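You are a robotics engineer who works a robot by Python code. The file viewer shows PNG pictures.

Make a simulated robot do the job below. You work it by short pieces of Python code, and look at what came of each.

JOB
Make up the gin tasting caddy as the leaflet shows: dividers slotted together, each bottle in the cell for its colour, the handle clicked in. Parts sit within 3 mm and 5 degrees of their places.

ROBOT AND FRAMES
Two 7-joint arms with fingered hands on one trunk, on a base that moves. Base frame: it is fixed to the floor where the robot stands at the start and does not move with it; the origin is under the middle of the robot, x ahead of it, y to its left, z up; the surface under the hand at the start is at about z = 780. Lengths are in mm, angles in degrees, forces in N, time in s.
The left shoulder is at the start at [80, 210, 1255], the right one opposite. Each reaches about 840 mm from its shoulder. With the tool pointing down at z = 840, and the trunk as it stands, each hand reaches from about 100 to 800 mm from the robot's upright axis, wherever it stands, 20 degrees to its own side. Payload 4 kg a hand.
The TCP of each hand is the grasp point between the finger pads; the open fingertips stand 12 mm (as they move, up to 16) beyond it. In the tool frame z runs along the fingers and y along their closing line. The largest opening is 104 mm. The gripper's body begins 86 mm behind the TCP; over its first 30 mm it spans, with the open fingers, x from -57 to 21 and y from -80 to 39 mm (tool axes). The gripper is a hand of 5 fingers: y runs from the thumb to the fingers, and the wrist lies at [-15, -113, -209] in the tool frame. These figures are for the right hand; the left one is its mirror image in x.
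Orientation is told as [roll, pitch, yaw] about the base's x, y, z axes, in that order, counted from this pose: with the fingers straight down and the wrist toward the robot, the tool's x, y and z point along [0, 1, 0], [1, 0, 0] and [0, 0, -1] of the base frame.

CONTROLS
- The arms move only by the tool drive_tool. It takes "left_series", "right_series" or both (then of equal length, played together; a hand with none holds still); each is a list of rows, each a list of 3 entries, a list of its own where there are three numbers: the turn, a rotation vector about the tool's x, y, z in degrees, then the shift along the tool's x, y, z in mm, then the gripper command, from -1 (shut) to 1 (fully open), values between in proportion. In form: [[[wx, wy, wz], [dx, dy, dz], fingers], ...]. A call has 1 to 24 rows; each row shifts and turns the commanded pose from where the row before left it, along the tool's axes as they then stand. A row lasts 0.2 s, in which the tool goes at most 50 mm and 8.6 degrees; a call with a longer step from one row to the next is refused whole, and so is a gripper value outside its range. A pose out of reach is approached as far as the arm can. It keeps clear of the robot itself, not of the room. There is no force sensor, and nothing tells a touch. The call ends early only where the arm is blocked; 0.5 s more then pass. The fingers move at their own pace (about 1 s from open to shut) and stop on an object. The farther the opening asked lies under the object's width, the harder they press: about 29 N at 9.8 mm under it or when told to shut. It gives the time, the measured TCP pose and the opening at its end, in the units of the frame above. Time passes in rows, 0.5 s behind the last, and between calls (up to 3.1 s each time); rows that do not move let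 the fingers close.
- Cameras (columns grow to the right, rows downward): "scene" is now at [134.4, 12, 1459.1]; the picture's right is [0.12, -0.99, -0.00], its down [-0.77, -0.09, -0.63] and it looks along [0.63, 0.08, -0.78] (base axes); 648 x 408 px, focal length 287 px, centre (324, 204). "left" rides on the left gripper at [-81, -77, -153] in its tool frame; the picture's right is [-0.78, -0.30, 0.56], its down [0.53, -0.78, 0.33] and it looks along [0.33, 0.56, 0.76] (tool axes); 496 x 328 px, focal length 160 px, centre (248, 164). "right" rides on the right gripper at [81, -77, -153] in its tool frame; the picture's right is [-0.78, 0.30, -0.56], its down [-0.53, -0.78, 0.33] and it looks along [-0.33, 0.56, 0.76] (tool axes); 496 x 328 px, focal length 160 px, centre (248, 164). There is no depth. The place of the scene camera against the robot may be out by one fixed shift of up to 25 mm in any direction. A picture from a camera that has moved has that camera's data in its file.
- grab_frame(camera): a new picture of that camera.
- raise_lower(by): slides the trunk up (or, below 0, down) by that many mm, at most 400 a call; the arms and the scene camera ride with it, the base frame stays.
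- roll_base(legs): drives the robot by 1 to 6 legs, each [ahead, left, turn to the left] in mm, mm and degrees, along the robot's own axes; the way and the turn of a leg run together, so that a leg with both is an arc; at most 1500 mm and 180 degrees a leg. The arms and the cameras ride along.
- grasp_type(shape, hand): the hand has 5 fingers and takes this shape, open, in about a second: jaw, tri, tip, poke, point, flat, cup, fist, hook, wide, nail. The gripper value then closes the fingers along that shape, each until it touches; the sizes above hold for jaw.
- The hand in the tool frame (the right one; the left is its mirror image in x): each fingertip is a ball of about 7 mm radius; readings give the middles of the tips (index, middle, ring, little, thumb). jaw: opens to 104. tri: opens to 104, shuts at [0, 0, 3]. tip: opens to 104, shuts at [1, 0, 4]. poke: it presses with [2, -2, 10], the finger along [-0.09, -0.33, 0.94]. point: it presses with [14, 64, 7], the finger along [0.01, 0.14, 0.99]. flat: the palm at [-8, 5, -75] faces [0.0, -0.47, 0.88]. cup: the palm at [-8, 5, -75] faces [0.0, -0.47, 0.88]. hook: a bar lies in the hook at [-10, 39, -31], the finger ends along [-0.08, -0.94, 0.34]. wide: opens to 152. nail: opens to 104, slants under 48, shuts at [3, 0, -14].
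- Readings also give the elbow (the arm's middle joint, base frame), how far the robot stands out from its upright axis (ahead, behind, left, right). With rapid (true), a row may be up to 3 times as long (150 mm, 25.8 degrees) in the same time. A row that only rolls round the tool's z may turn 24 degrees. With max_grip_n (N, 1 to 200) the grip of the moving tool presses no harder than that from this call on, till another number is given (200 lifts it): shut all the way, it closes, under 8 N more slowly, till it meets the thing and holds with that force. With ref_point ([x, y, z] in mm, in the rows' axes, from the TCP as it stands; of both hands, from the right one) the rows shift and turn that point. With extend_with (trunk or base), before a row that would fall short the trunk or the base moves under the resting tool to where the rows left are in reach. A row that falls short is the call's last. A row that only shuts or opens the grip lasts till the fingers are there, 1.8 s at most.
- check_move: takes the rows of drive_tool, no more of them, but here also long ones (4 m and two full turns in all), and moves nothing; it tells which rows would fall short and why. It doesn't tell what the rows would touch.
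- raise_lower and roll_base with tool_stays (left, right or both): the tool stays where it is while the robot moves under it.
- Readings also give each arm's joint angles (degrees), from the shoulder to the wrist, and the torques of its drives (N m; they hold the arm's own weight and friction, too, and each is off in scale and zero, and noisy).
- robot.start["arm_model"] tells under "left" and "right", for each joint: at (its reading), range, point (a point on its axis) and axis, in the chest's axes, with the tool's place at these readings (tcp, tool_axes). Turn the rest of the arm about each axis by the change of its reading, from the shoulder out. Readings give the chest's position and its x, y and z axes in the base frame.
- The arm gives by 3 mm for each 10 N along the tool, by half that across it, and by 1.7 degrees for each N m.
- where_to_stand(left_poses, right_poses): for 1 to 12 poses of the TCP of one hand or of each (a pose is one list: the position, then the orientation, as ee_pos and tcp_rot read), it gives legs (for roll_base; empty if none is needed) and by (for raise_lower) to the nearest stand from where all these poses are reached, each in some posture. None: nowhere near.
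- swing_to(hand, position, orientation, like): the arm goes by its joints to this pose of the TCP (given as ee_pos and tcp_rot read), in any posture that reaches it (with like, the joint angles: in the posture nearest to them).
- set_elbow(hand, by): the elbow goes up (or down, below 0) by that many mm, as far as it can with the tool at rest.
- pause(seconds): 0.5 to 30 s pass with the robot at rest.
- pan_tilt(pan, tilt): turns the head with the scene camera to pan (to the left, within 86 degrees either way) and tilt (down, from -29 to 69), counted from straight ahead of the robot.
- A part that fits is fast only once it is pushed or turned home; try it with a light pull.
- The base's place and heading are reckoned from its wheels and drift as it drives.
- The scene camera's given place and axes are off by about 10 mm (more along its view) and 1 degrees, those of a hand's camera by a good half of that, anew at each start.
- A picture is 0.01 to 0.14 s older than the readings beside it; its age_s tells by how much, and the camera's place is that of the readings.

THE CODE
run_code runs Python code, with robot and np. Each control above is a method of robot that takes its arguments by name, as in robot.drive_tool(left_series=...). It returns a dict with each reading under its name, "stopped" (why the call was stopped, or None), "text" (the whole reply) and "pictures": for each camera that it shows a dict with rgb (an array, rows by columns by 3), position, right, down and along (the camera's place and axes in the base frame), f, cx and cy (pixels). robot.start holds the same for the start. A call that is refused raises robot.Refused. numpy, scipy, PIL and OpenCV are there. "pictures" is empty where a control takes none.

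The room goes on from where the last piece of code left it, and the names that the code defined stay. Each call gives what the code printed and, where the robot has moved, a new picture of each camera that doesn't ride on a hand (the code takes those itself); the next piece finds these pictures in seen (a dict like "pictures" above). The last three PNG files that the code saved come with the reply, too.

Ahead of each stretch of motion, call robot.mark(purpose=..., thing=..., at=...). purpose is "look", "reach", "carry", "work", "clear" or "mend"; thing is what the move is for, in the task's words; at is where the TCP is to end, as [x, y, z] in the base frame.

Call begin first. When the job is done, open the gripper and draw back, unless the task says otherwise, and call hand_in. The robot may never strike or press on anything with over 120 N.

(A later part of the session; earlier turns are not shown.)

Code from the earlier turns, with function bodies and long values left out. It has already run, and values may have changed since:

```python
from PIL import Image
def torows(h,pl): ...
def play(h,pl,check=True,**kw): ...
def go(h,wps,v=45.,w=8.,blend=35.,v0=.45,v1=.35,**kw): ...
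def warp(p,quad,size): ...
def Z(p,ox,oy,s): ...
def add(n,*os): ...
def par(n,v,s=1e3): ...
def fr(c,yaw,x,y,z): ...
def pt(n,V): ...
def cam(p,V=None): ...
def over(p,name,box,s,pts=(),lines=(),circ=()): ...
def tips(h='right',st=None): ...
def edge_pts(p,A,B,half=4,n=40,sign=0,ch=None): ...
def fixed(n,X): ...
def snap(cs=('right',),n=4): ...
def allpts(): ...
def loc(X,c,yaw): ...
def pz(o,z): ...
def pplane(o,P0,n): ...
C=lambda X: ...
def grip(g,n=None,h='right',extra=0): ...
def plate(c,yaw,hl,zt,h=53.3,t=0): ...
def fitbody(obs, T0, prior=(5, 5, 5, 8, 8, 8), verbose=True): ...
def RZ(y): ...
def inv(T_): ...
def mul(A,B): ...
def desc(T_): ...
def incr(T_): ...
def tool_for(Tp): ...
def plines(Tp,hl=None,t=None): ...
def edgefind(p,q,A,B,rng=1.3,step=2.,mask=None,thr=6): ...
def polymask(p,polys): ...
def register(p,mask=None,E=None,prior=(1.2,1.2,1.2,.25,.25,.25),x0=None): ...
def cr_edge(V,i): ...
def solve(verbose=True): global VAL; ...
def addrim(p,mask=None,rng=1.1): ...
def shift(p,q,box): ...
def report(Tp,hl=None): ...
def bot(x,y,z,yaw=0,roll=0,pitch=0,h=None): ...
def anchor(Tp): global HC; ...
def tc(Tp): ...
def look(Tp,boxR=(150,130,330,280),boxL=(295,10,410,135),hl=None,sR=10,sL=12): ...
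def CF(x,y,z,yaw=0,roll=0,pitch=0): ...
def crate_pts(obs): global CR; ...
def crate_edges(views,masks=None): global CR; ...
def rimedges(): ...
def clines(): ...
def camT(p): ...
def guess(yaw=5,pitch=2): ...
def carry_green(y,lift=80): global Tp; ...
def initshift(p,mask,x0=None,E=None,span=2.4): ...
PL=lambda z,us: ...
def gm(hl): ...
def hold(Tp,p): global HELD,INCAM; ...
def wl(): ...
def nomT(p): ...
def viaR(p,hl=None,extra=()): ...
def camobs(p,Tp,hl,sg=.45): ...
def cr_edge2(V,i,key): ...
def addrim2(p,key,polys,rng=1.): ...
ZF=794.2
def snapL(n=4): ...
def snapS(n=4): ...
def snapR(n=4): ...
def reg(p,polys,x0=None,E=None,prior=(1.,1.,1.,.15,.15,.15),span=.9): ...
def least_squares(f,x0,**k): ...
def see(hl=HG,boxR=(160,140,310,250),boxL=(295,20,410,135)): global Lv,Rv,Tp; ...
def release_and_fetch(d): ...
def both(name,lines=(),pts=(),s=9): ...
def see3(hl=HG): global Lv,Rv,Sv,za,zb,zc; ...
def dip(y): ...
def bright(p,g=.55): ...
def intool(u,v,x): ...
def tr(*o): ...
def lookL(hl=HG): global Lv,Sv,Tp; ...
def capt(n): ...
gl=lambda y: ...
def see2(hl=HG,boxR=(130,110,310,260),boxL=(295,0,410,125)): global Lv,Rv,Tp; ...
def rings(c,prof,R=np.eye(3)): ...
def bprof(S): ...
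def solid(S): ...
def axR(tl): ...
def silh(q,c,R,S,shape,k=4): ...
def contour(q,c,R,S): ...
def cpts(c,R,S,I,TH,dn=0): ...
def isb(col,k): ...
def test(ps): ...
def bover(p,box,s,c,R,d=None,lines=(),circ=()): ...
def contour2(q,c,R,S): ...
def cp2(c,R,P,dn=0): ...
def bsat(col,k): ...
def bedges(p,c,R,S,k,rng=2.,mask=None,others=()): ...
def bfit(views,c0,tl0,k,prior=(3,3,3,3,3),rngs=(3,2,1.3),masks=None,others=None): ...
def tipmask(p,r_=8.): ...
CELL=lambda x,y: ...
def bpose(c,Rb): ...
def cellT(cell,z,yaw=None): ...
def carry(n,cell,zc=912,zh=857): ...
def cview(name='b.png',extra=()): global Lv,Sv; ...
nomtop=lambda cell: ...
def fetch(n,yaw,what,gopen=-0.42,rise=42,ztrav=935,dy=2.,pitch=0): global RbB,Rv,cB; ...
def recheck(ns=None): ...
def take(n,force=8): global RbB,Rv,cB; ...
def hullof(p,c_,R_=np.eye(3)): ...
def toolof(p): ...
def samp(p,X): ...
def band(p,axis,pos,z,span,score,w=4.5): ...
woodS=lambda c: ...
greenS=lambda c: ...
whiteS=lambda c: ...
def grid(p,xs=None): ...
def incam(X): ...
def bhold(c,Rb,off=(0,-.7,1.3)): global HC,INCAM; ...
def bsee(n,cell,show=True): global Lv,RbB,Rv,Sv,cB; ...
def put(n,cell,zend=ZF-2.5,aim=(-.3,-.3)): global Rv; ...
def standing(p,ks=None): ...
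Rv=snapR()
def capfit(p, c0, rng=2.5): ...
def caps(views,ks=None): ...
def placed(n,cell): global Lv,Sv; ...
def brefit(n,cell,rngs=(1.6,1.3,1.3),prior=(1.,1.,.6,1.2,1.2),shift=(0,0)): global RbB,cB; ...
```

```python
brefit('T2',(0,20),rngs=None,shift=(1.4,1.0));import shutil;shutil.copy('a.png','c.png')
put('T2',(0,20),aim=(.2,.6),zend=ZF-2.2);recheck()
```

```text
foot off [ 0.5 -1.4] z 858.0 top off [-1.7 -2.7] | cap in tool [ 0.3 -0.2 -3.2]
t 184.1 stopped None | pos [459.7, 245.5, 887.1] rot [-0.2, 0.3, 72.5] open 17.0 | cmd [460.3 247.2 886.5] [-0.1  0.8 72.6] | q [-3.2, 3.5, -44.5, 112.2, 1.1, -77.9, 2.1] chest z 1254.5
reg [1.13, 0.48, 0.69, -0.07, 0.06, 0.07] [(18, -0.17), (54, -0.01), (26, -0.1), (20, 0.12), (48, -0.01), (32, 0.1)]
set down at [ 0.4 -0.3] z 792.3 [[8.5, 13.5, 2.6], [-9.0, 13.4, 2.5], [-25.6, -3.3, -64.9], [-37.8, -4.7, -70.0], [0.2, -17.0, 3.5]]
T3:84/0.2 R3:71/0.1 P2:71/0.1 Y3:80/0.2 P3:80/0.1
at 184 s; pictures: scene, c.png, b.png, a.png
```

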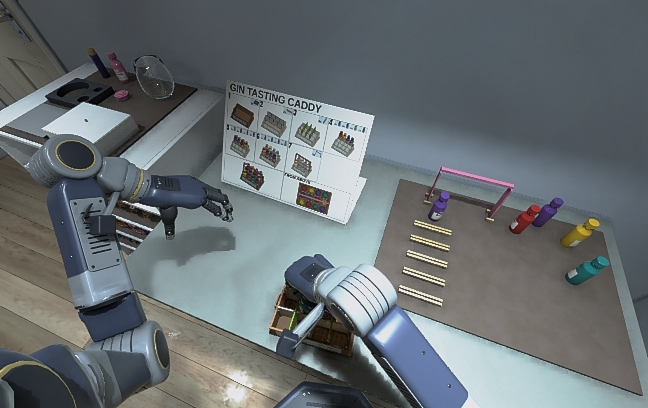

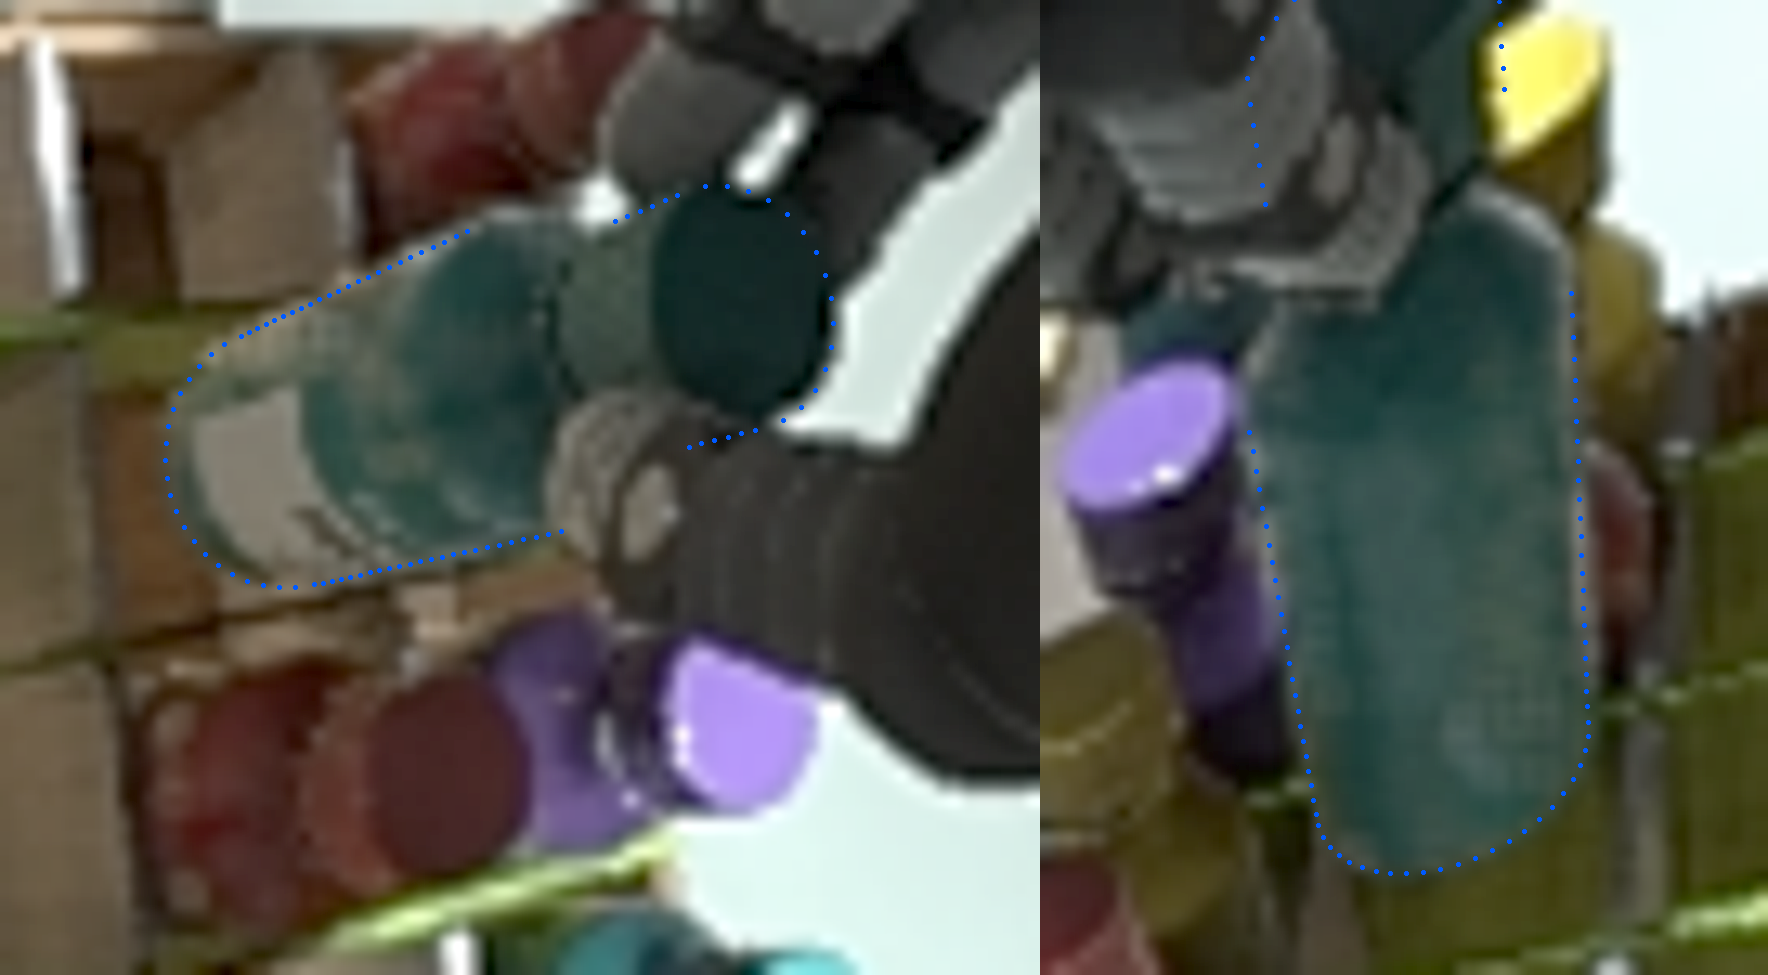

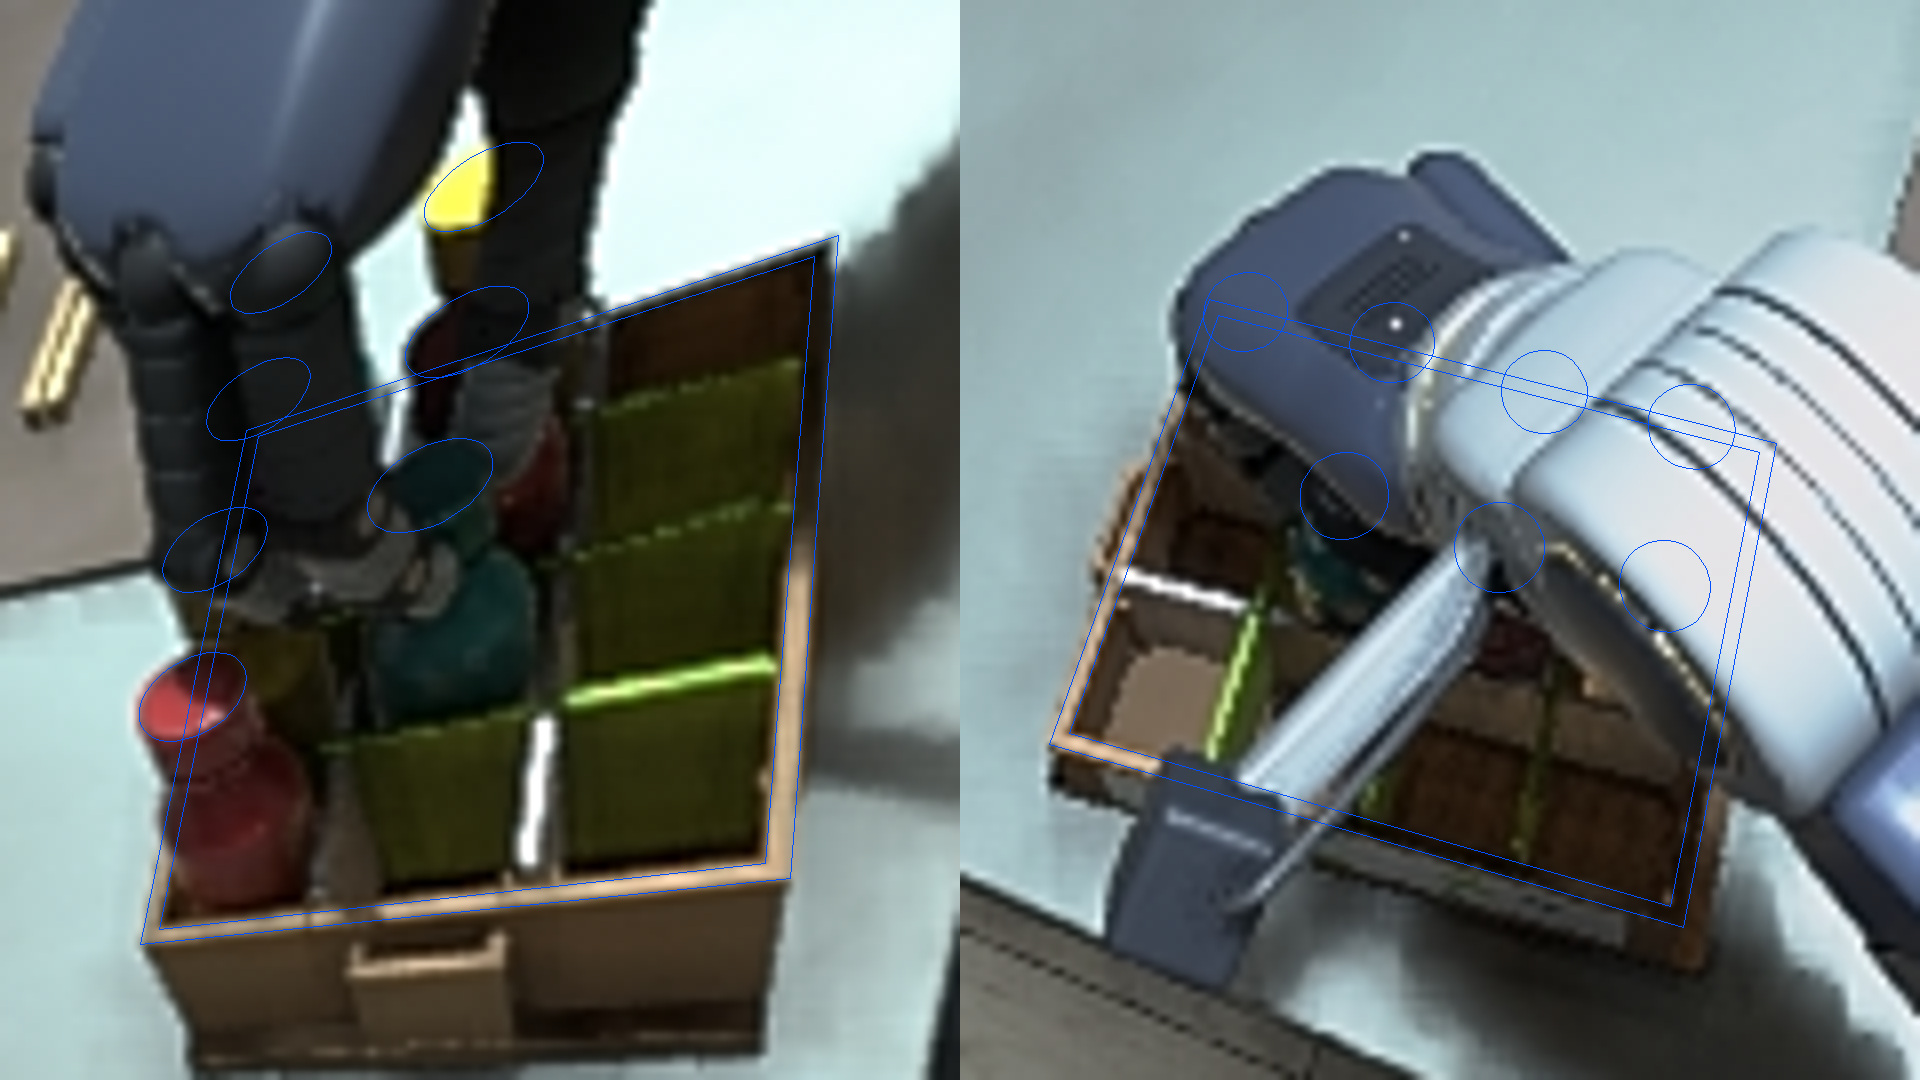

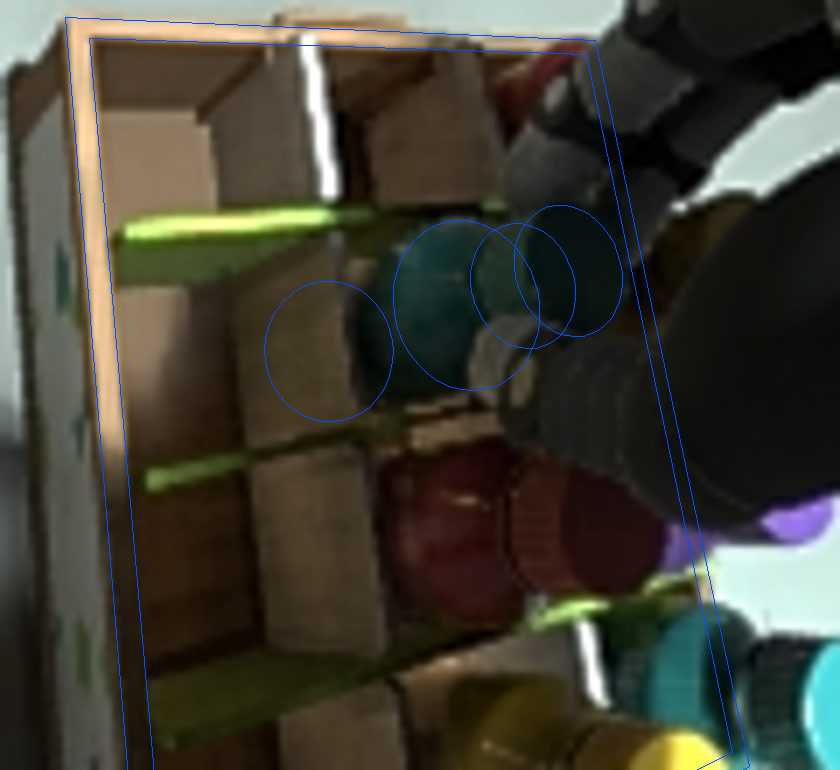

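```python
fetch('P3',97,'teal bottle',dy=0.5,ztrav=942);placed('T2',(0,20));R_p3=Rv
Image.fromarray(Rv['rgb']).resize((1488,984),Image.BICUBIC).save('c.png')
```

```text
t 185.6 stopped None | pos [459.8, 245.3, 886.6] rot [-0.3, 0.2, 72.6] open 29.3 | cmd [460.3 247.2 886.5] [-0.1  0.8 72.6] | q [-3.2, 3.4, -44.5, 112.2, 1.1, -77.8, 2.0] chest z 1254.5
[[7.7, 22.0, 4.0], [-9.0, 21.9, 4.0], [-25.3, -7.6, -57.4], [-35.5, -8.1, -62.6], [-0.1, -23.5, 2.9]]
t 189.8 stopped None | pos [867.0, 92.9, 886.0] rot [-0.4, -0.2, 97.3] open 37.8 | cmd [868.   94.3 883.5] [ 0.  0. 97.] | q [22.2, 57.7, -20.5, 33.7, 54.1, -84.6, -84.2] chest z 1255.4
fit n [63] foot pts [0] med px 0.28 sd [0.22, 0.27, 0.18, 0.0, 0.01]
moved [1.1 0.6 0.1] cap in tool [-1.   0.4 -1.8]
reg [0.17, 0.12, -0.2, -0.06, 0.04, -0.01] [(8, -0.15), (39, -0.1), (21, -0.0), (1, -0.3), (13, 0.1), (41, 0.1), (12, 0.1)]
reg [0.07, -0.02, 0.1, 0.02, 0.0, -0.03] [(2, -0.06), (14, -0.01), (38, 0.13), (25, 0.2), (4, -0.16), (2, 0.39), (38, -0.23), (29, -0.19)]
   T (40, -60) [-0.1 -0.2] r11.0 | [-0.3 -0. ] r11.0
   P (40, -20) [-0.6 -2. ] r11.1 | [-1.  -1.8] r10.9
   Y (40, 20) [ 2.  -0.3] r11.0 | [ 2.2 -0.7] r11.2
   R (40, 60) [ 0.6 -1.3] r11.0 | [ 0.2 -0.9] r10.9
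   Y (0, -60) [-0.6 -2.1] r11.1 | [-0.8 -1.5] r10.8
   R (0, -20) [-1.5 -0.9] r10.8 | [-1.7 -0.5] r10.8
   T (0, 20) [ 0.6 -0.7] r10.7 | [ 0.7 -0.6] r11.1
at 190 s; pictures: scene, a.png, b.png, c.png
```

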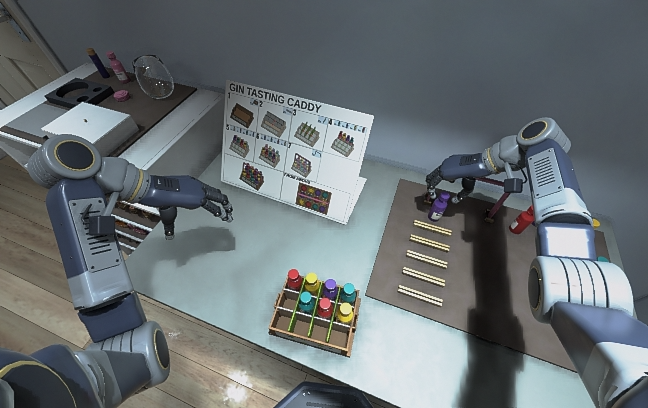

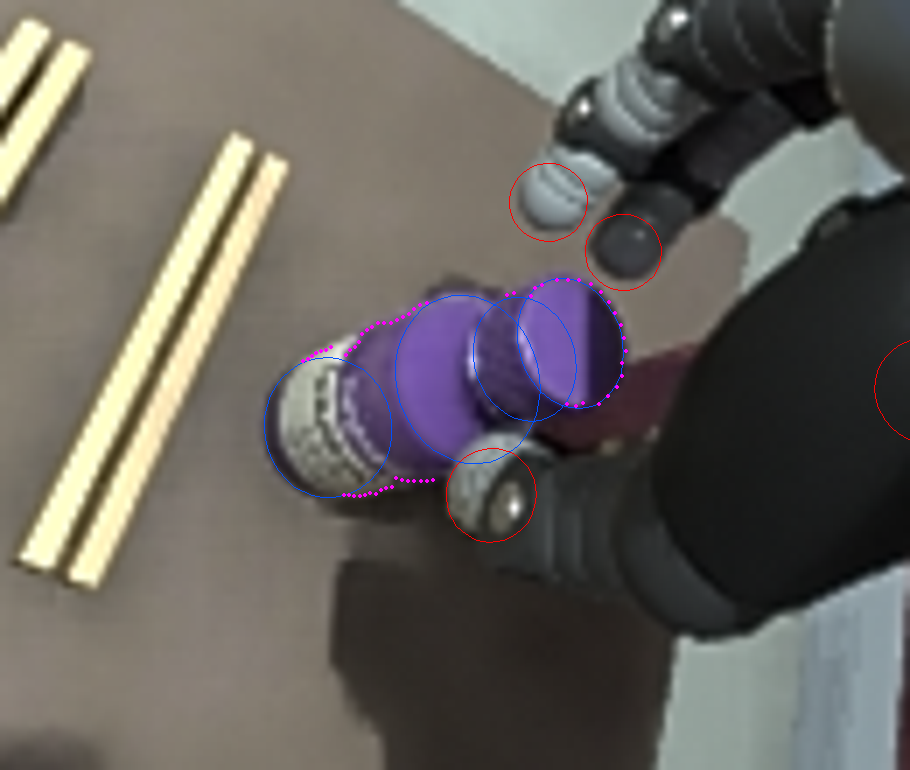

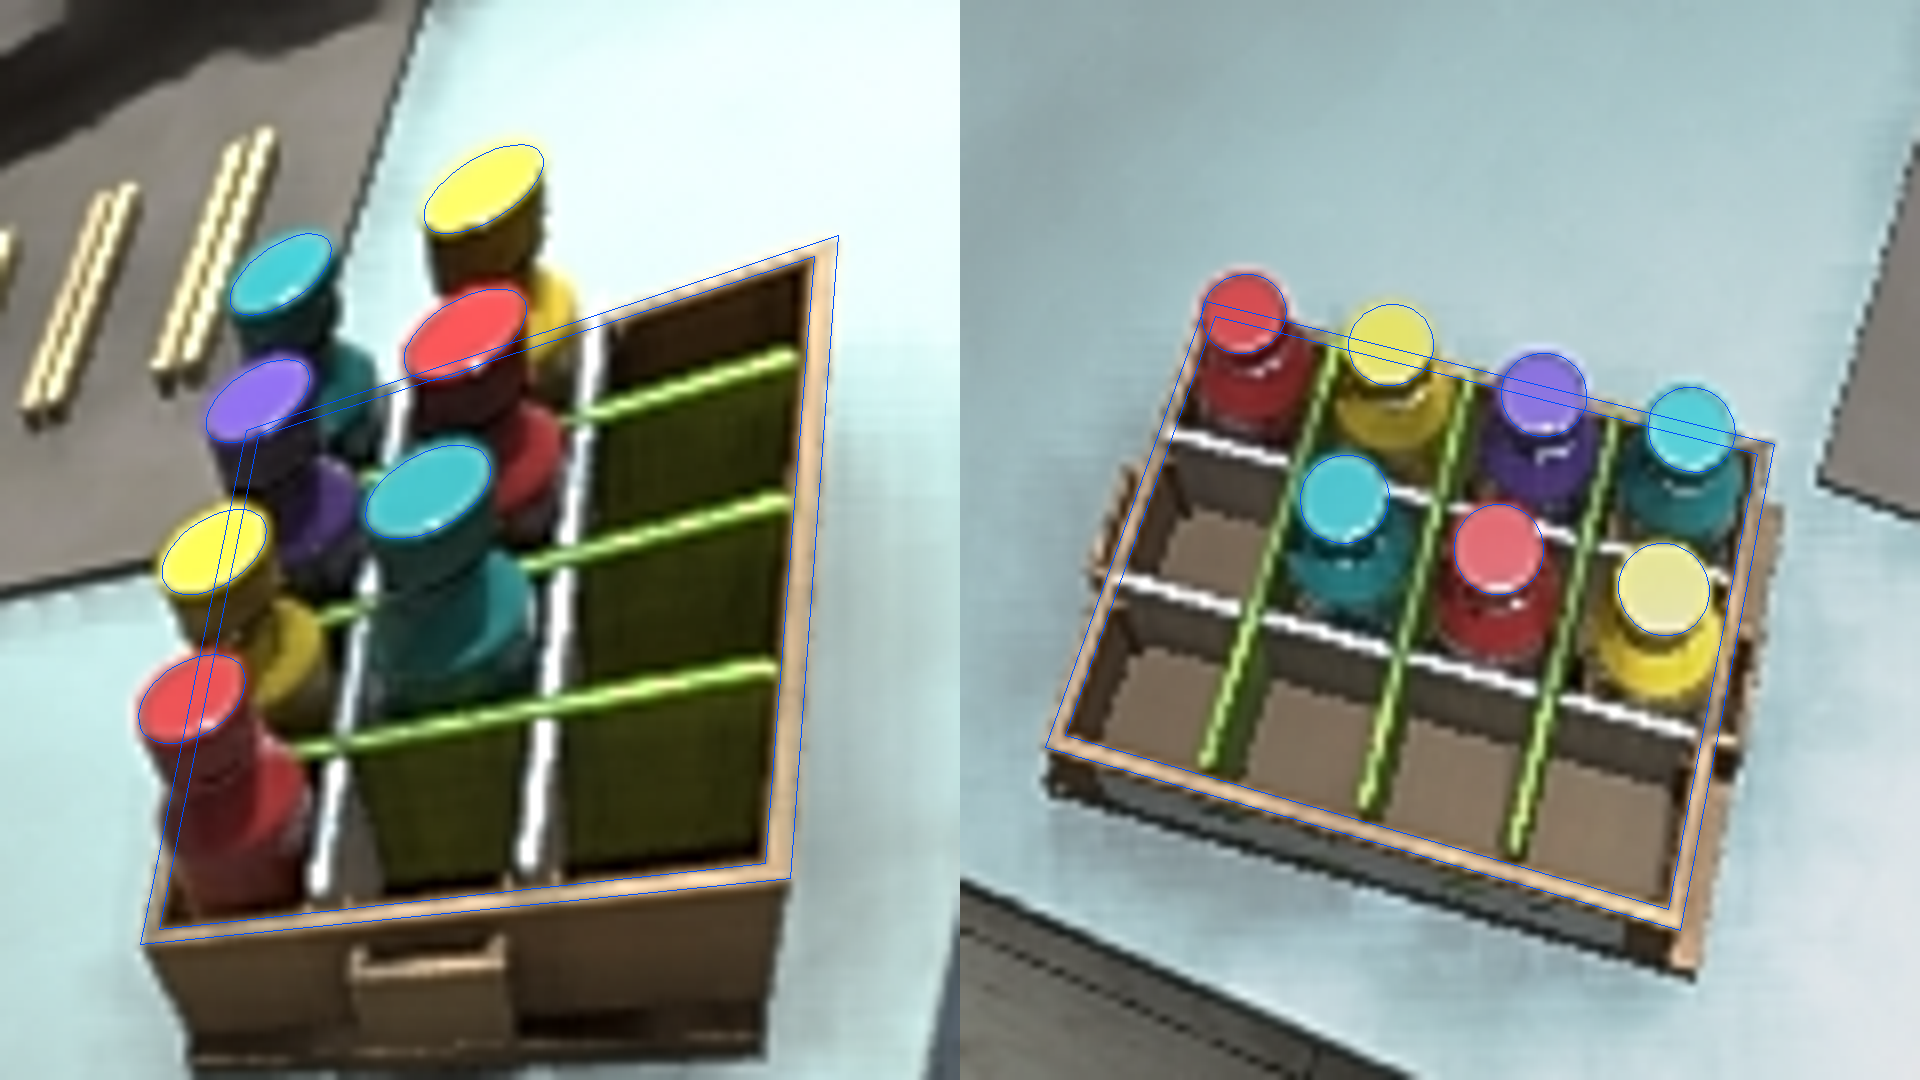

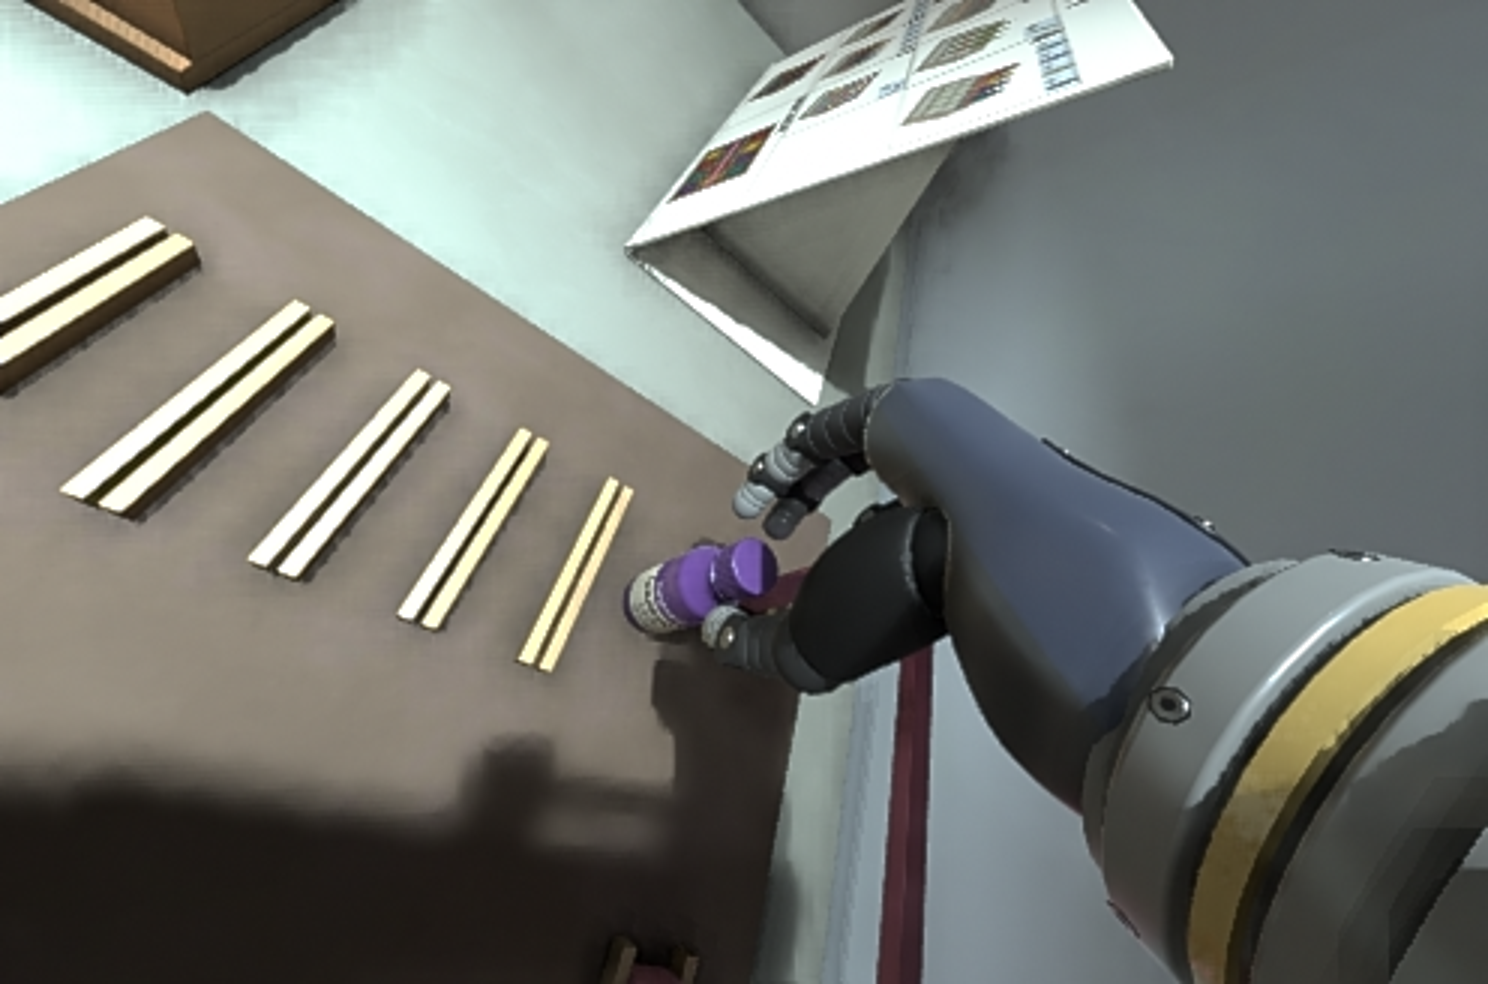

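```python
take('P3',7);carry('P3',(0,60));bsee('P3',(0,60),show=False);brefit('P3',(0,60),rngs=(2,1.3,1.3))
```

```text
t 191.3 stopped None | pos [867.0, 93.0, 886.0] rot [-0.4, -0.2, 97.3] open 17.5 | cmd [868.   94.3 883.5] [ 0.  0. 97.] | q [22.2, 57.7, -20.5, 33.7, 54.1, -84.6, -84.2] chest z 1255.4
[[8.7, 14.2, 4.2], [-9.5, 16.5, 4.3], [-25.7, -6.2, -55.9], [-35.9, -7.1, -62.0], [-0.3, -17.1, 2.5]]
fit n [63] foot pts [0] med px 0.34 sd [0.41, 0.57, 0.51, 0.7, 0.78]
cap in tool [-0.8  0.9 -2.2] lean [-0.3  0.9] foot moved [ 0.1 -1.   0.3]
t 196.1 stopped None | pos [446.4, 282.5, 954.2] rot [-0.1, -1.5, 72.8] open 15.6 | cmd [447.3 284.2 952.5] [-0.2 -1.  72.6] | q [-12.5, 20.1, -45.2, 113.0, 5.3, -89.3, 15.8] chest z 1255.8
reg [1.02, 0.62, -0.08, -0.05, 0.04, -0.07] [(14, -0.05), (48, 0.26), (15, 0.11), (22, 0.09), (58, -0.32), (20, 0.01)]
reg [-0.47, 1.18, -0.14, 0.1, 0.04, 0.01] [(4, -0.12), (34, 0.1), (20, 0.11), (4, -0.01), (13, 0.12), (38, -0.05), (25, -0.1)]
true-cmd [-0.5 -2.3  1.9] foot as gripped [ 0.2 -1. ] z 857.7
fit n [51, 54] foot pts [0, 17] med px 0.35 sd [0.24, 0.23, 0.27, 0.22, 0.2]
foot off [-1.4  1.4] z 857.5 top off [ 1.3 -1.8] | cap in tool [-2.1  1.7 -1.9] [[8.2, 13.4, 4.7], [-9.1, 15.2, 4.0], [-25.2, -4.6, -65.2], [-37.4, -4.9, -71.5], [0.2, -16.0, 3.1]]
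fit n [51, 55] foot pts [0, 17] med px 0.34 sd [0.23, 0.22, 0.22, 0.21, 0.2]
foot off [-1.4  1.3] z 857.6 top off [ 1.2 -1.7] | cap in tool [-1.9  1.6 -2. ]
at 196 s; pictures: scene, a.png
```

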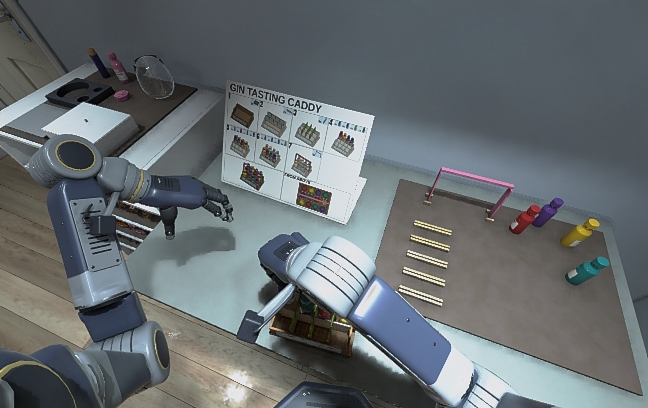

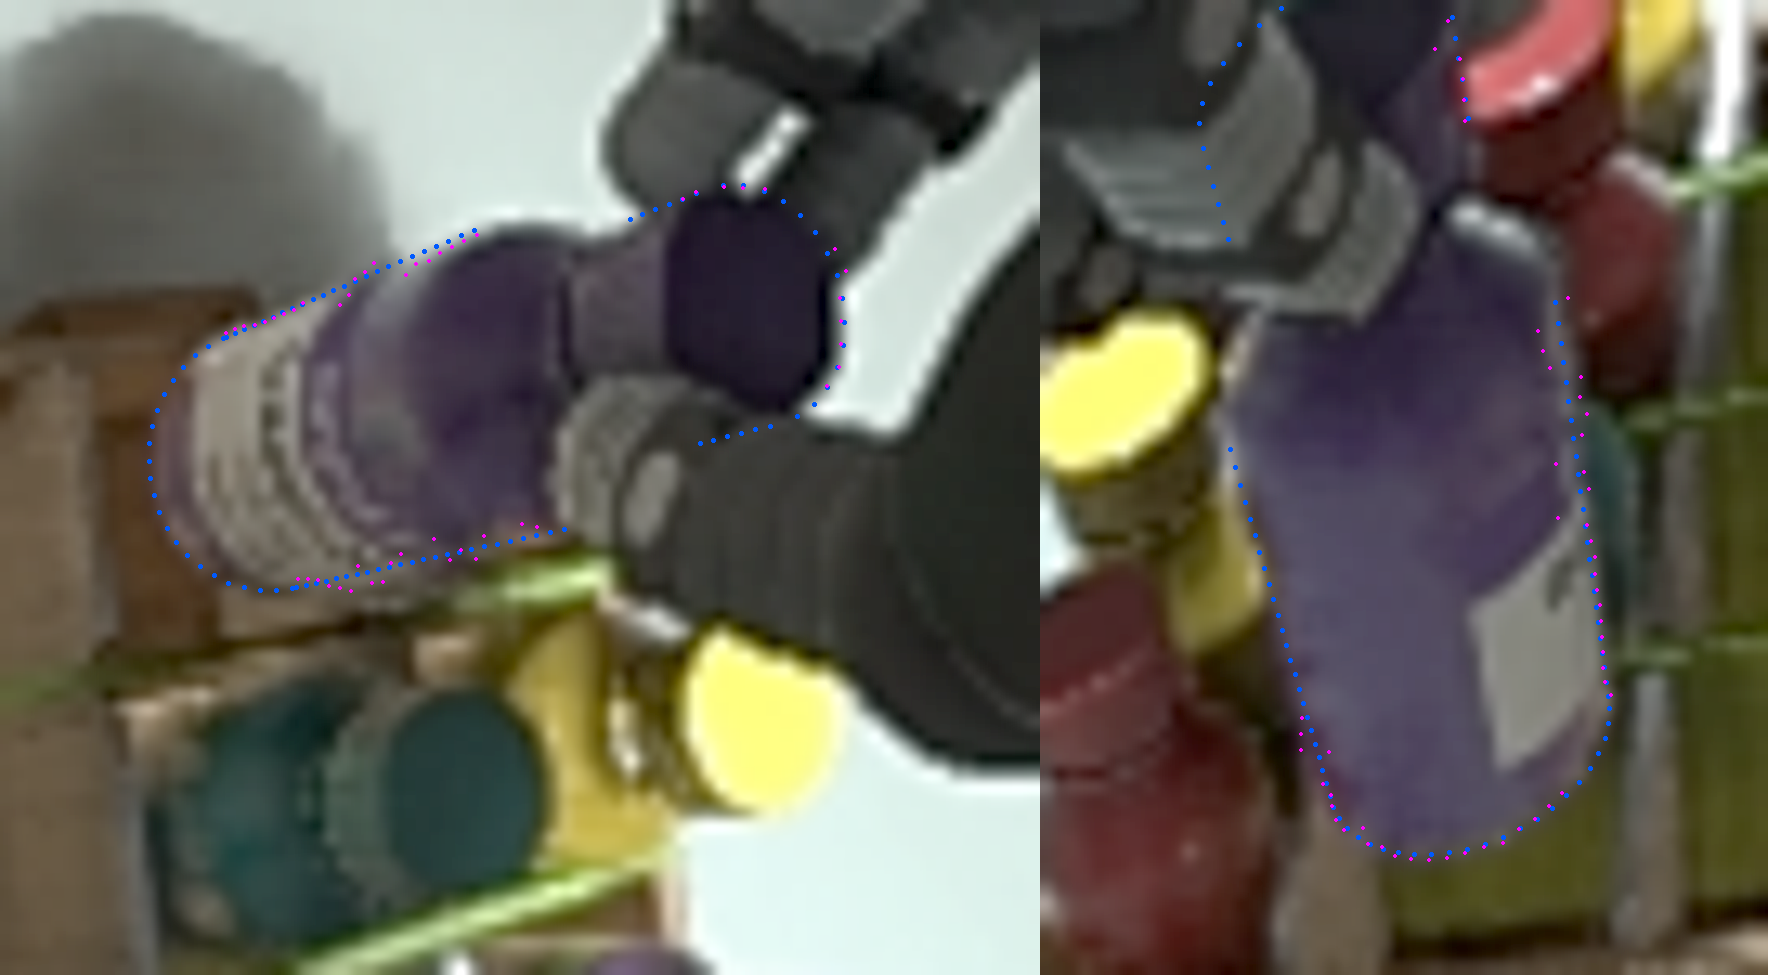

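```python
put('P3',(0,60),aim=(0,.6),zend=ZF-2.2);recheck()
```

```text
t 198.0 stopped None | pos [444.8, 283.0, 889.6] rot [-2.4, -1.2, 72.9] open 14.2 | cmd [445.6 284.4 887.5] [-2.4 -0.9 72.7] | q [-8.8, 11.2, -49.5, 106.9, -2.1, -77.2, 12.8] chest z 1253.8
reg [0.03, 0.81, -0.58, -0.15, 0.03, 0.04] [(1, 0.21), (4, 0.06), (61, -0.03), (18, 0.02), (1, 0.11), (2, -0.5), (32, 0.04), (18, 0.0)]
set down at [-0.2 -0.5] z 792.6 [[8.8, 13.0, 4.1], [-9.1, 15.2, 4.0], [-25.2, -4.6, -65.2], [-37.4, -4.9, -71.5], [0.2, -16.0, 3.1]]
T3:84/0.1 R3:71/0.1 P2:71/0.1 Y3:80/0.2
at 198 s; pictures: scene, b.png, a.png
```

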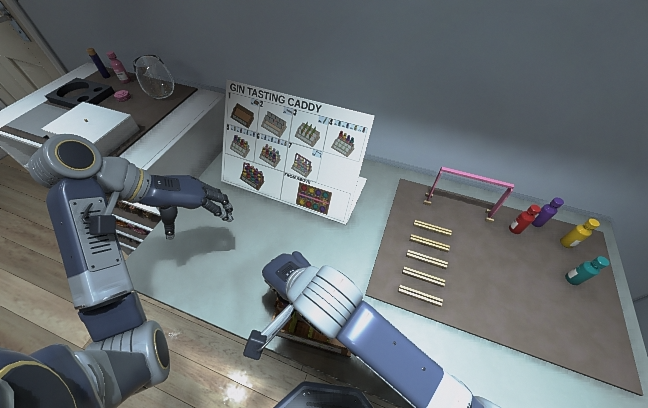

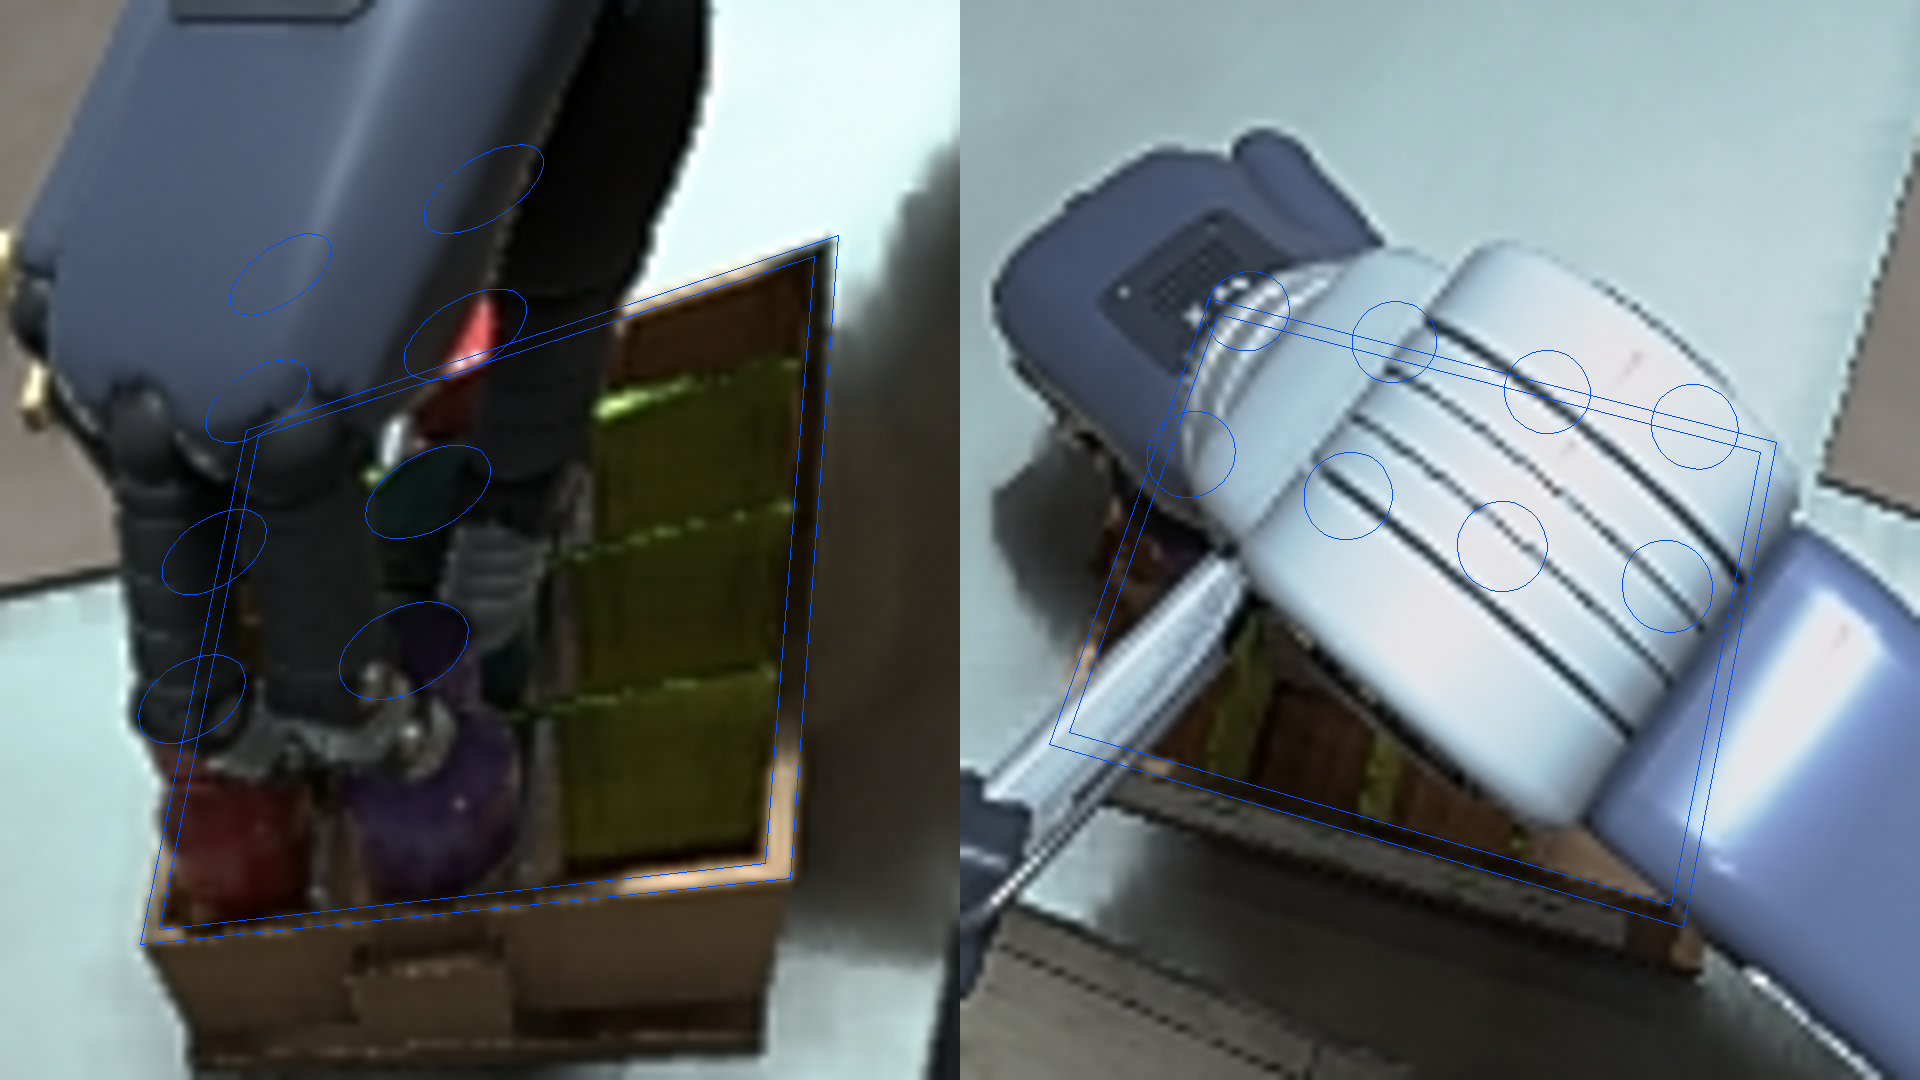

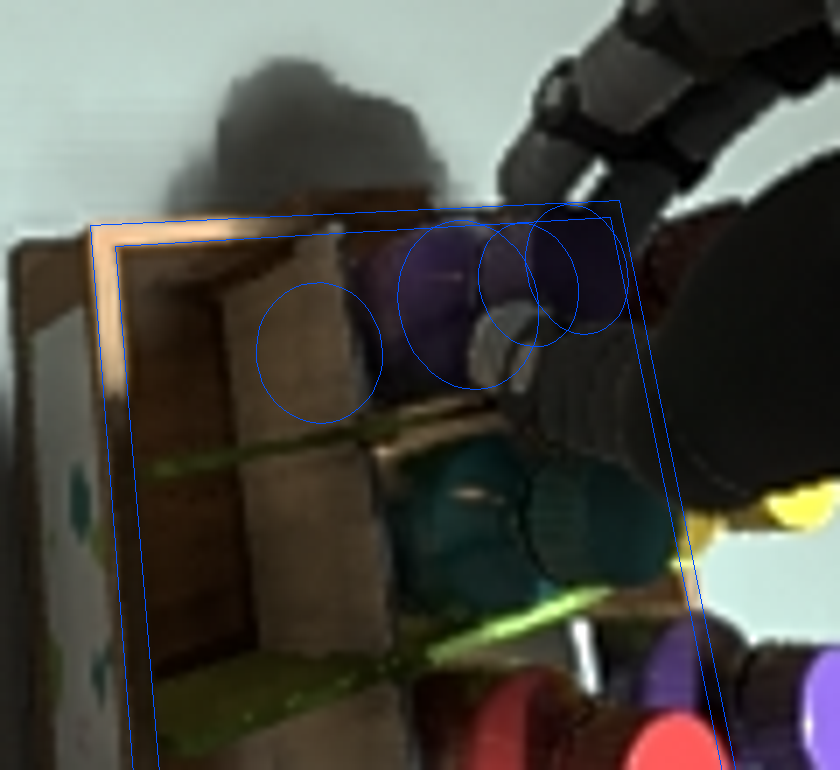

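```python
fetch('P2',10,'purple bottle',dy=0.8,ztrav=948);placed('P3',(0,60));R_p2=Rv
```

```text
t 199.5 stopped None | pos [444.1, 282.7, 889.8] rot [-2.4, -1.1, 72.9] open 28.5 | cmd [445.6 284.4 887.5] [-2.4 -0.9 72.7] | q [-8.8, 11.1, -49.5, 106.9, -2.1, -77.2, 12.8] chest z 1253.8
[[9.5, 22.3, 4.8], [-9.3, 21.5, 2.8], [-25.2, -6.5, -56.6], [-36.9, -7.9, -62.3], [-1.0, -24.2, 2.9]]
t 205.0 stopped None | pos [1004.1, -154.1, 883.9] rot [0.2, -0.3, 10.4] open 36.3 | cmd [1003.4 -153.9  883.5] [ 0.  0. 10.] | q [36.6, 55.6, -6.6, 35.6, 18.2, -55.4, -20.9] chest z 1253.9
fit n [71] foot pts [11] med px 0.21 sd [0.19, 0.17, 0.17, 0.01, 0.01]
moved [ 0.6 -0.6  0. ] cap in tool [-1.1 -0.5 -3.7]
reg [0.15, 0.19, -0.05, -0.06, 0.04, -0.01] [(8, -0.14), (39, -0.09), (11, 0.05), (1, -0.3), (12, 0.06), (41, 0.11), (9, -0.25)]
reg [0.14, -0.34, 0.19, 0.01, 0.01, -0.05] [(2, -0.08), (14, 0.03), (38, 0.11), (14, 0.2), (4, -0.13), (2, 0.19), (37, -0.29), (18, -0.14)]
   T (40, -60) [ 0.  -0.2] r10.9 | [-0.3  0.1] r11.0
   P (40, -20) [-0.5 -1.7] r11.0 | [-1.  -1.8] r10.9
   Y (40, 20) [ 2.  -0.4] r11.0 | [ 2.3 -0.5] r11.0
   R (40, 60) [ 0.7 -1.4] r10.9 | [ 0.2 -0.7] r10.9
   Y (0, -60) [-0.7 -2.2] r11.0 | [-0.7 -1.5] r10.7
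   R (0, -20) [-1.6 -0.8] r10.8 | [-1.9 -0.5] r10.7
   T (0, 20) [ 0.6 -0.8] r10.8 | [ 0.7 -0.5] r11.0
   P (0, 60) [ 0.3 -0.8] r10.8 | [ 0.4 -0.2] r11.0
at 205 s; pictures: scene, a.png, b.png
```

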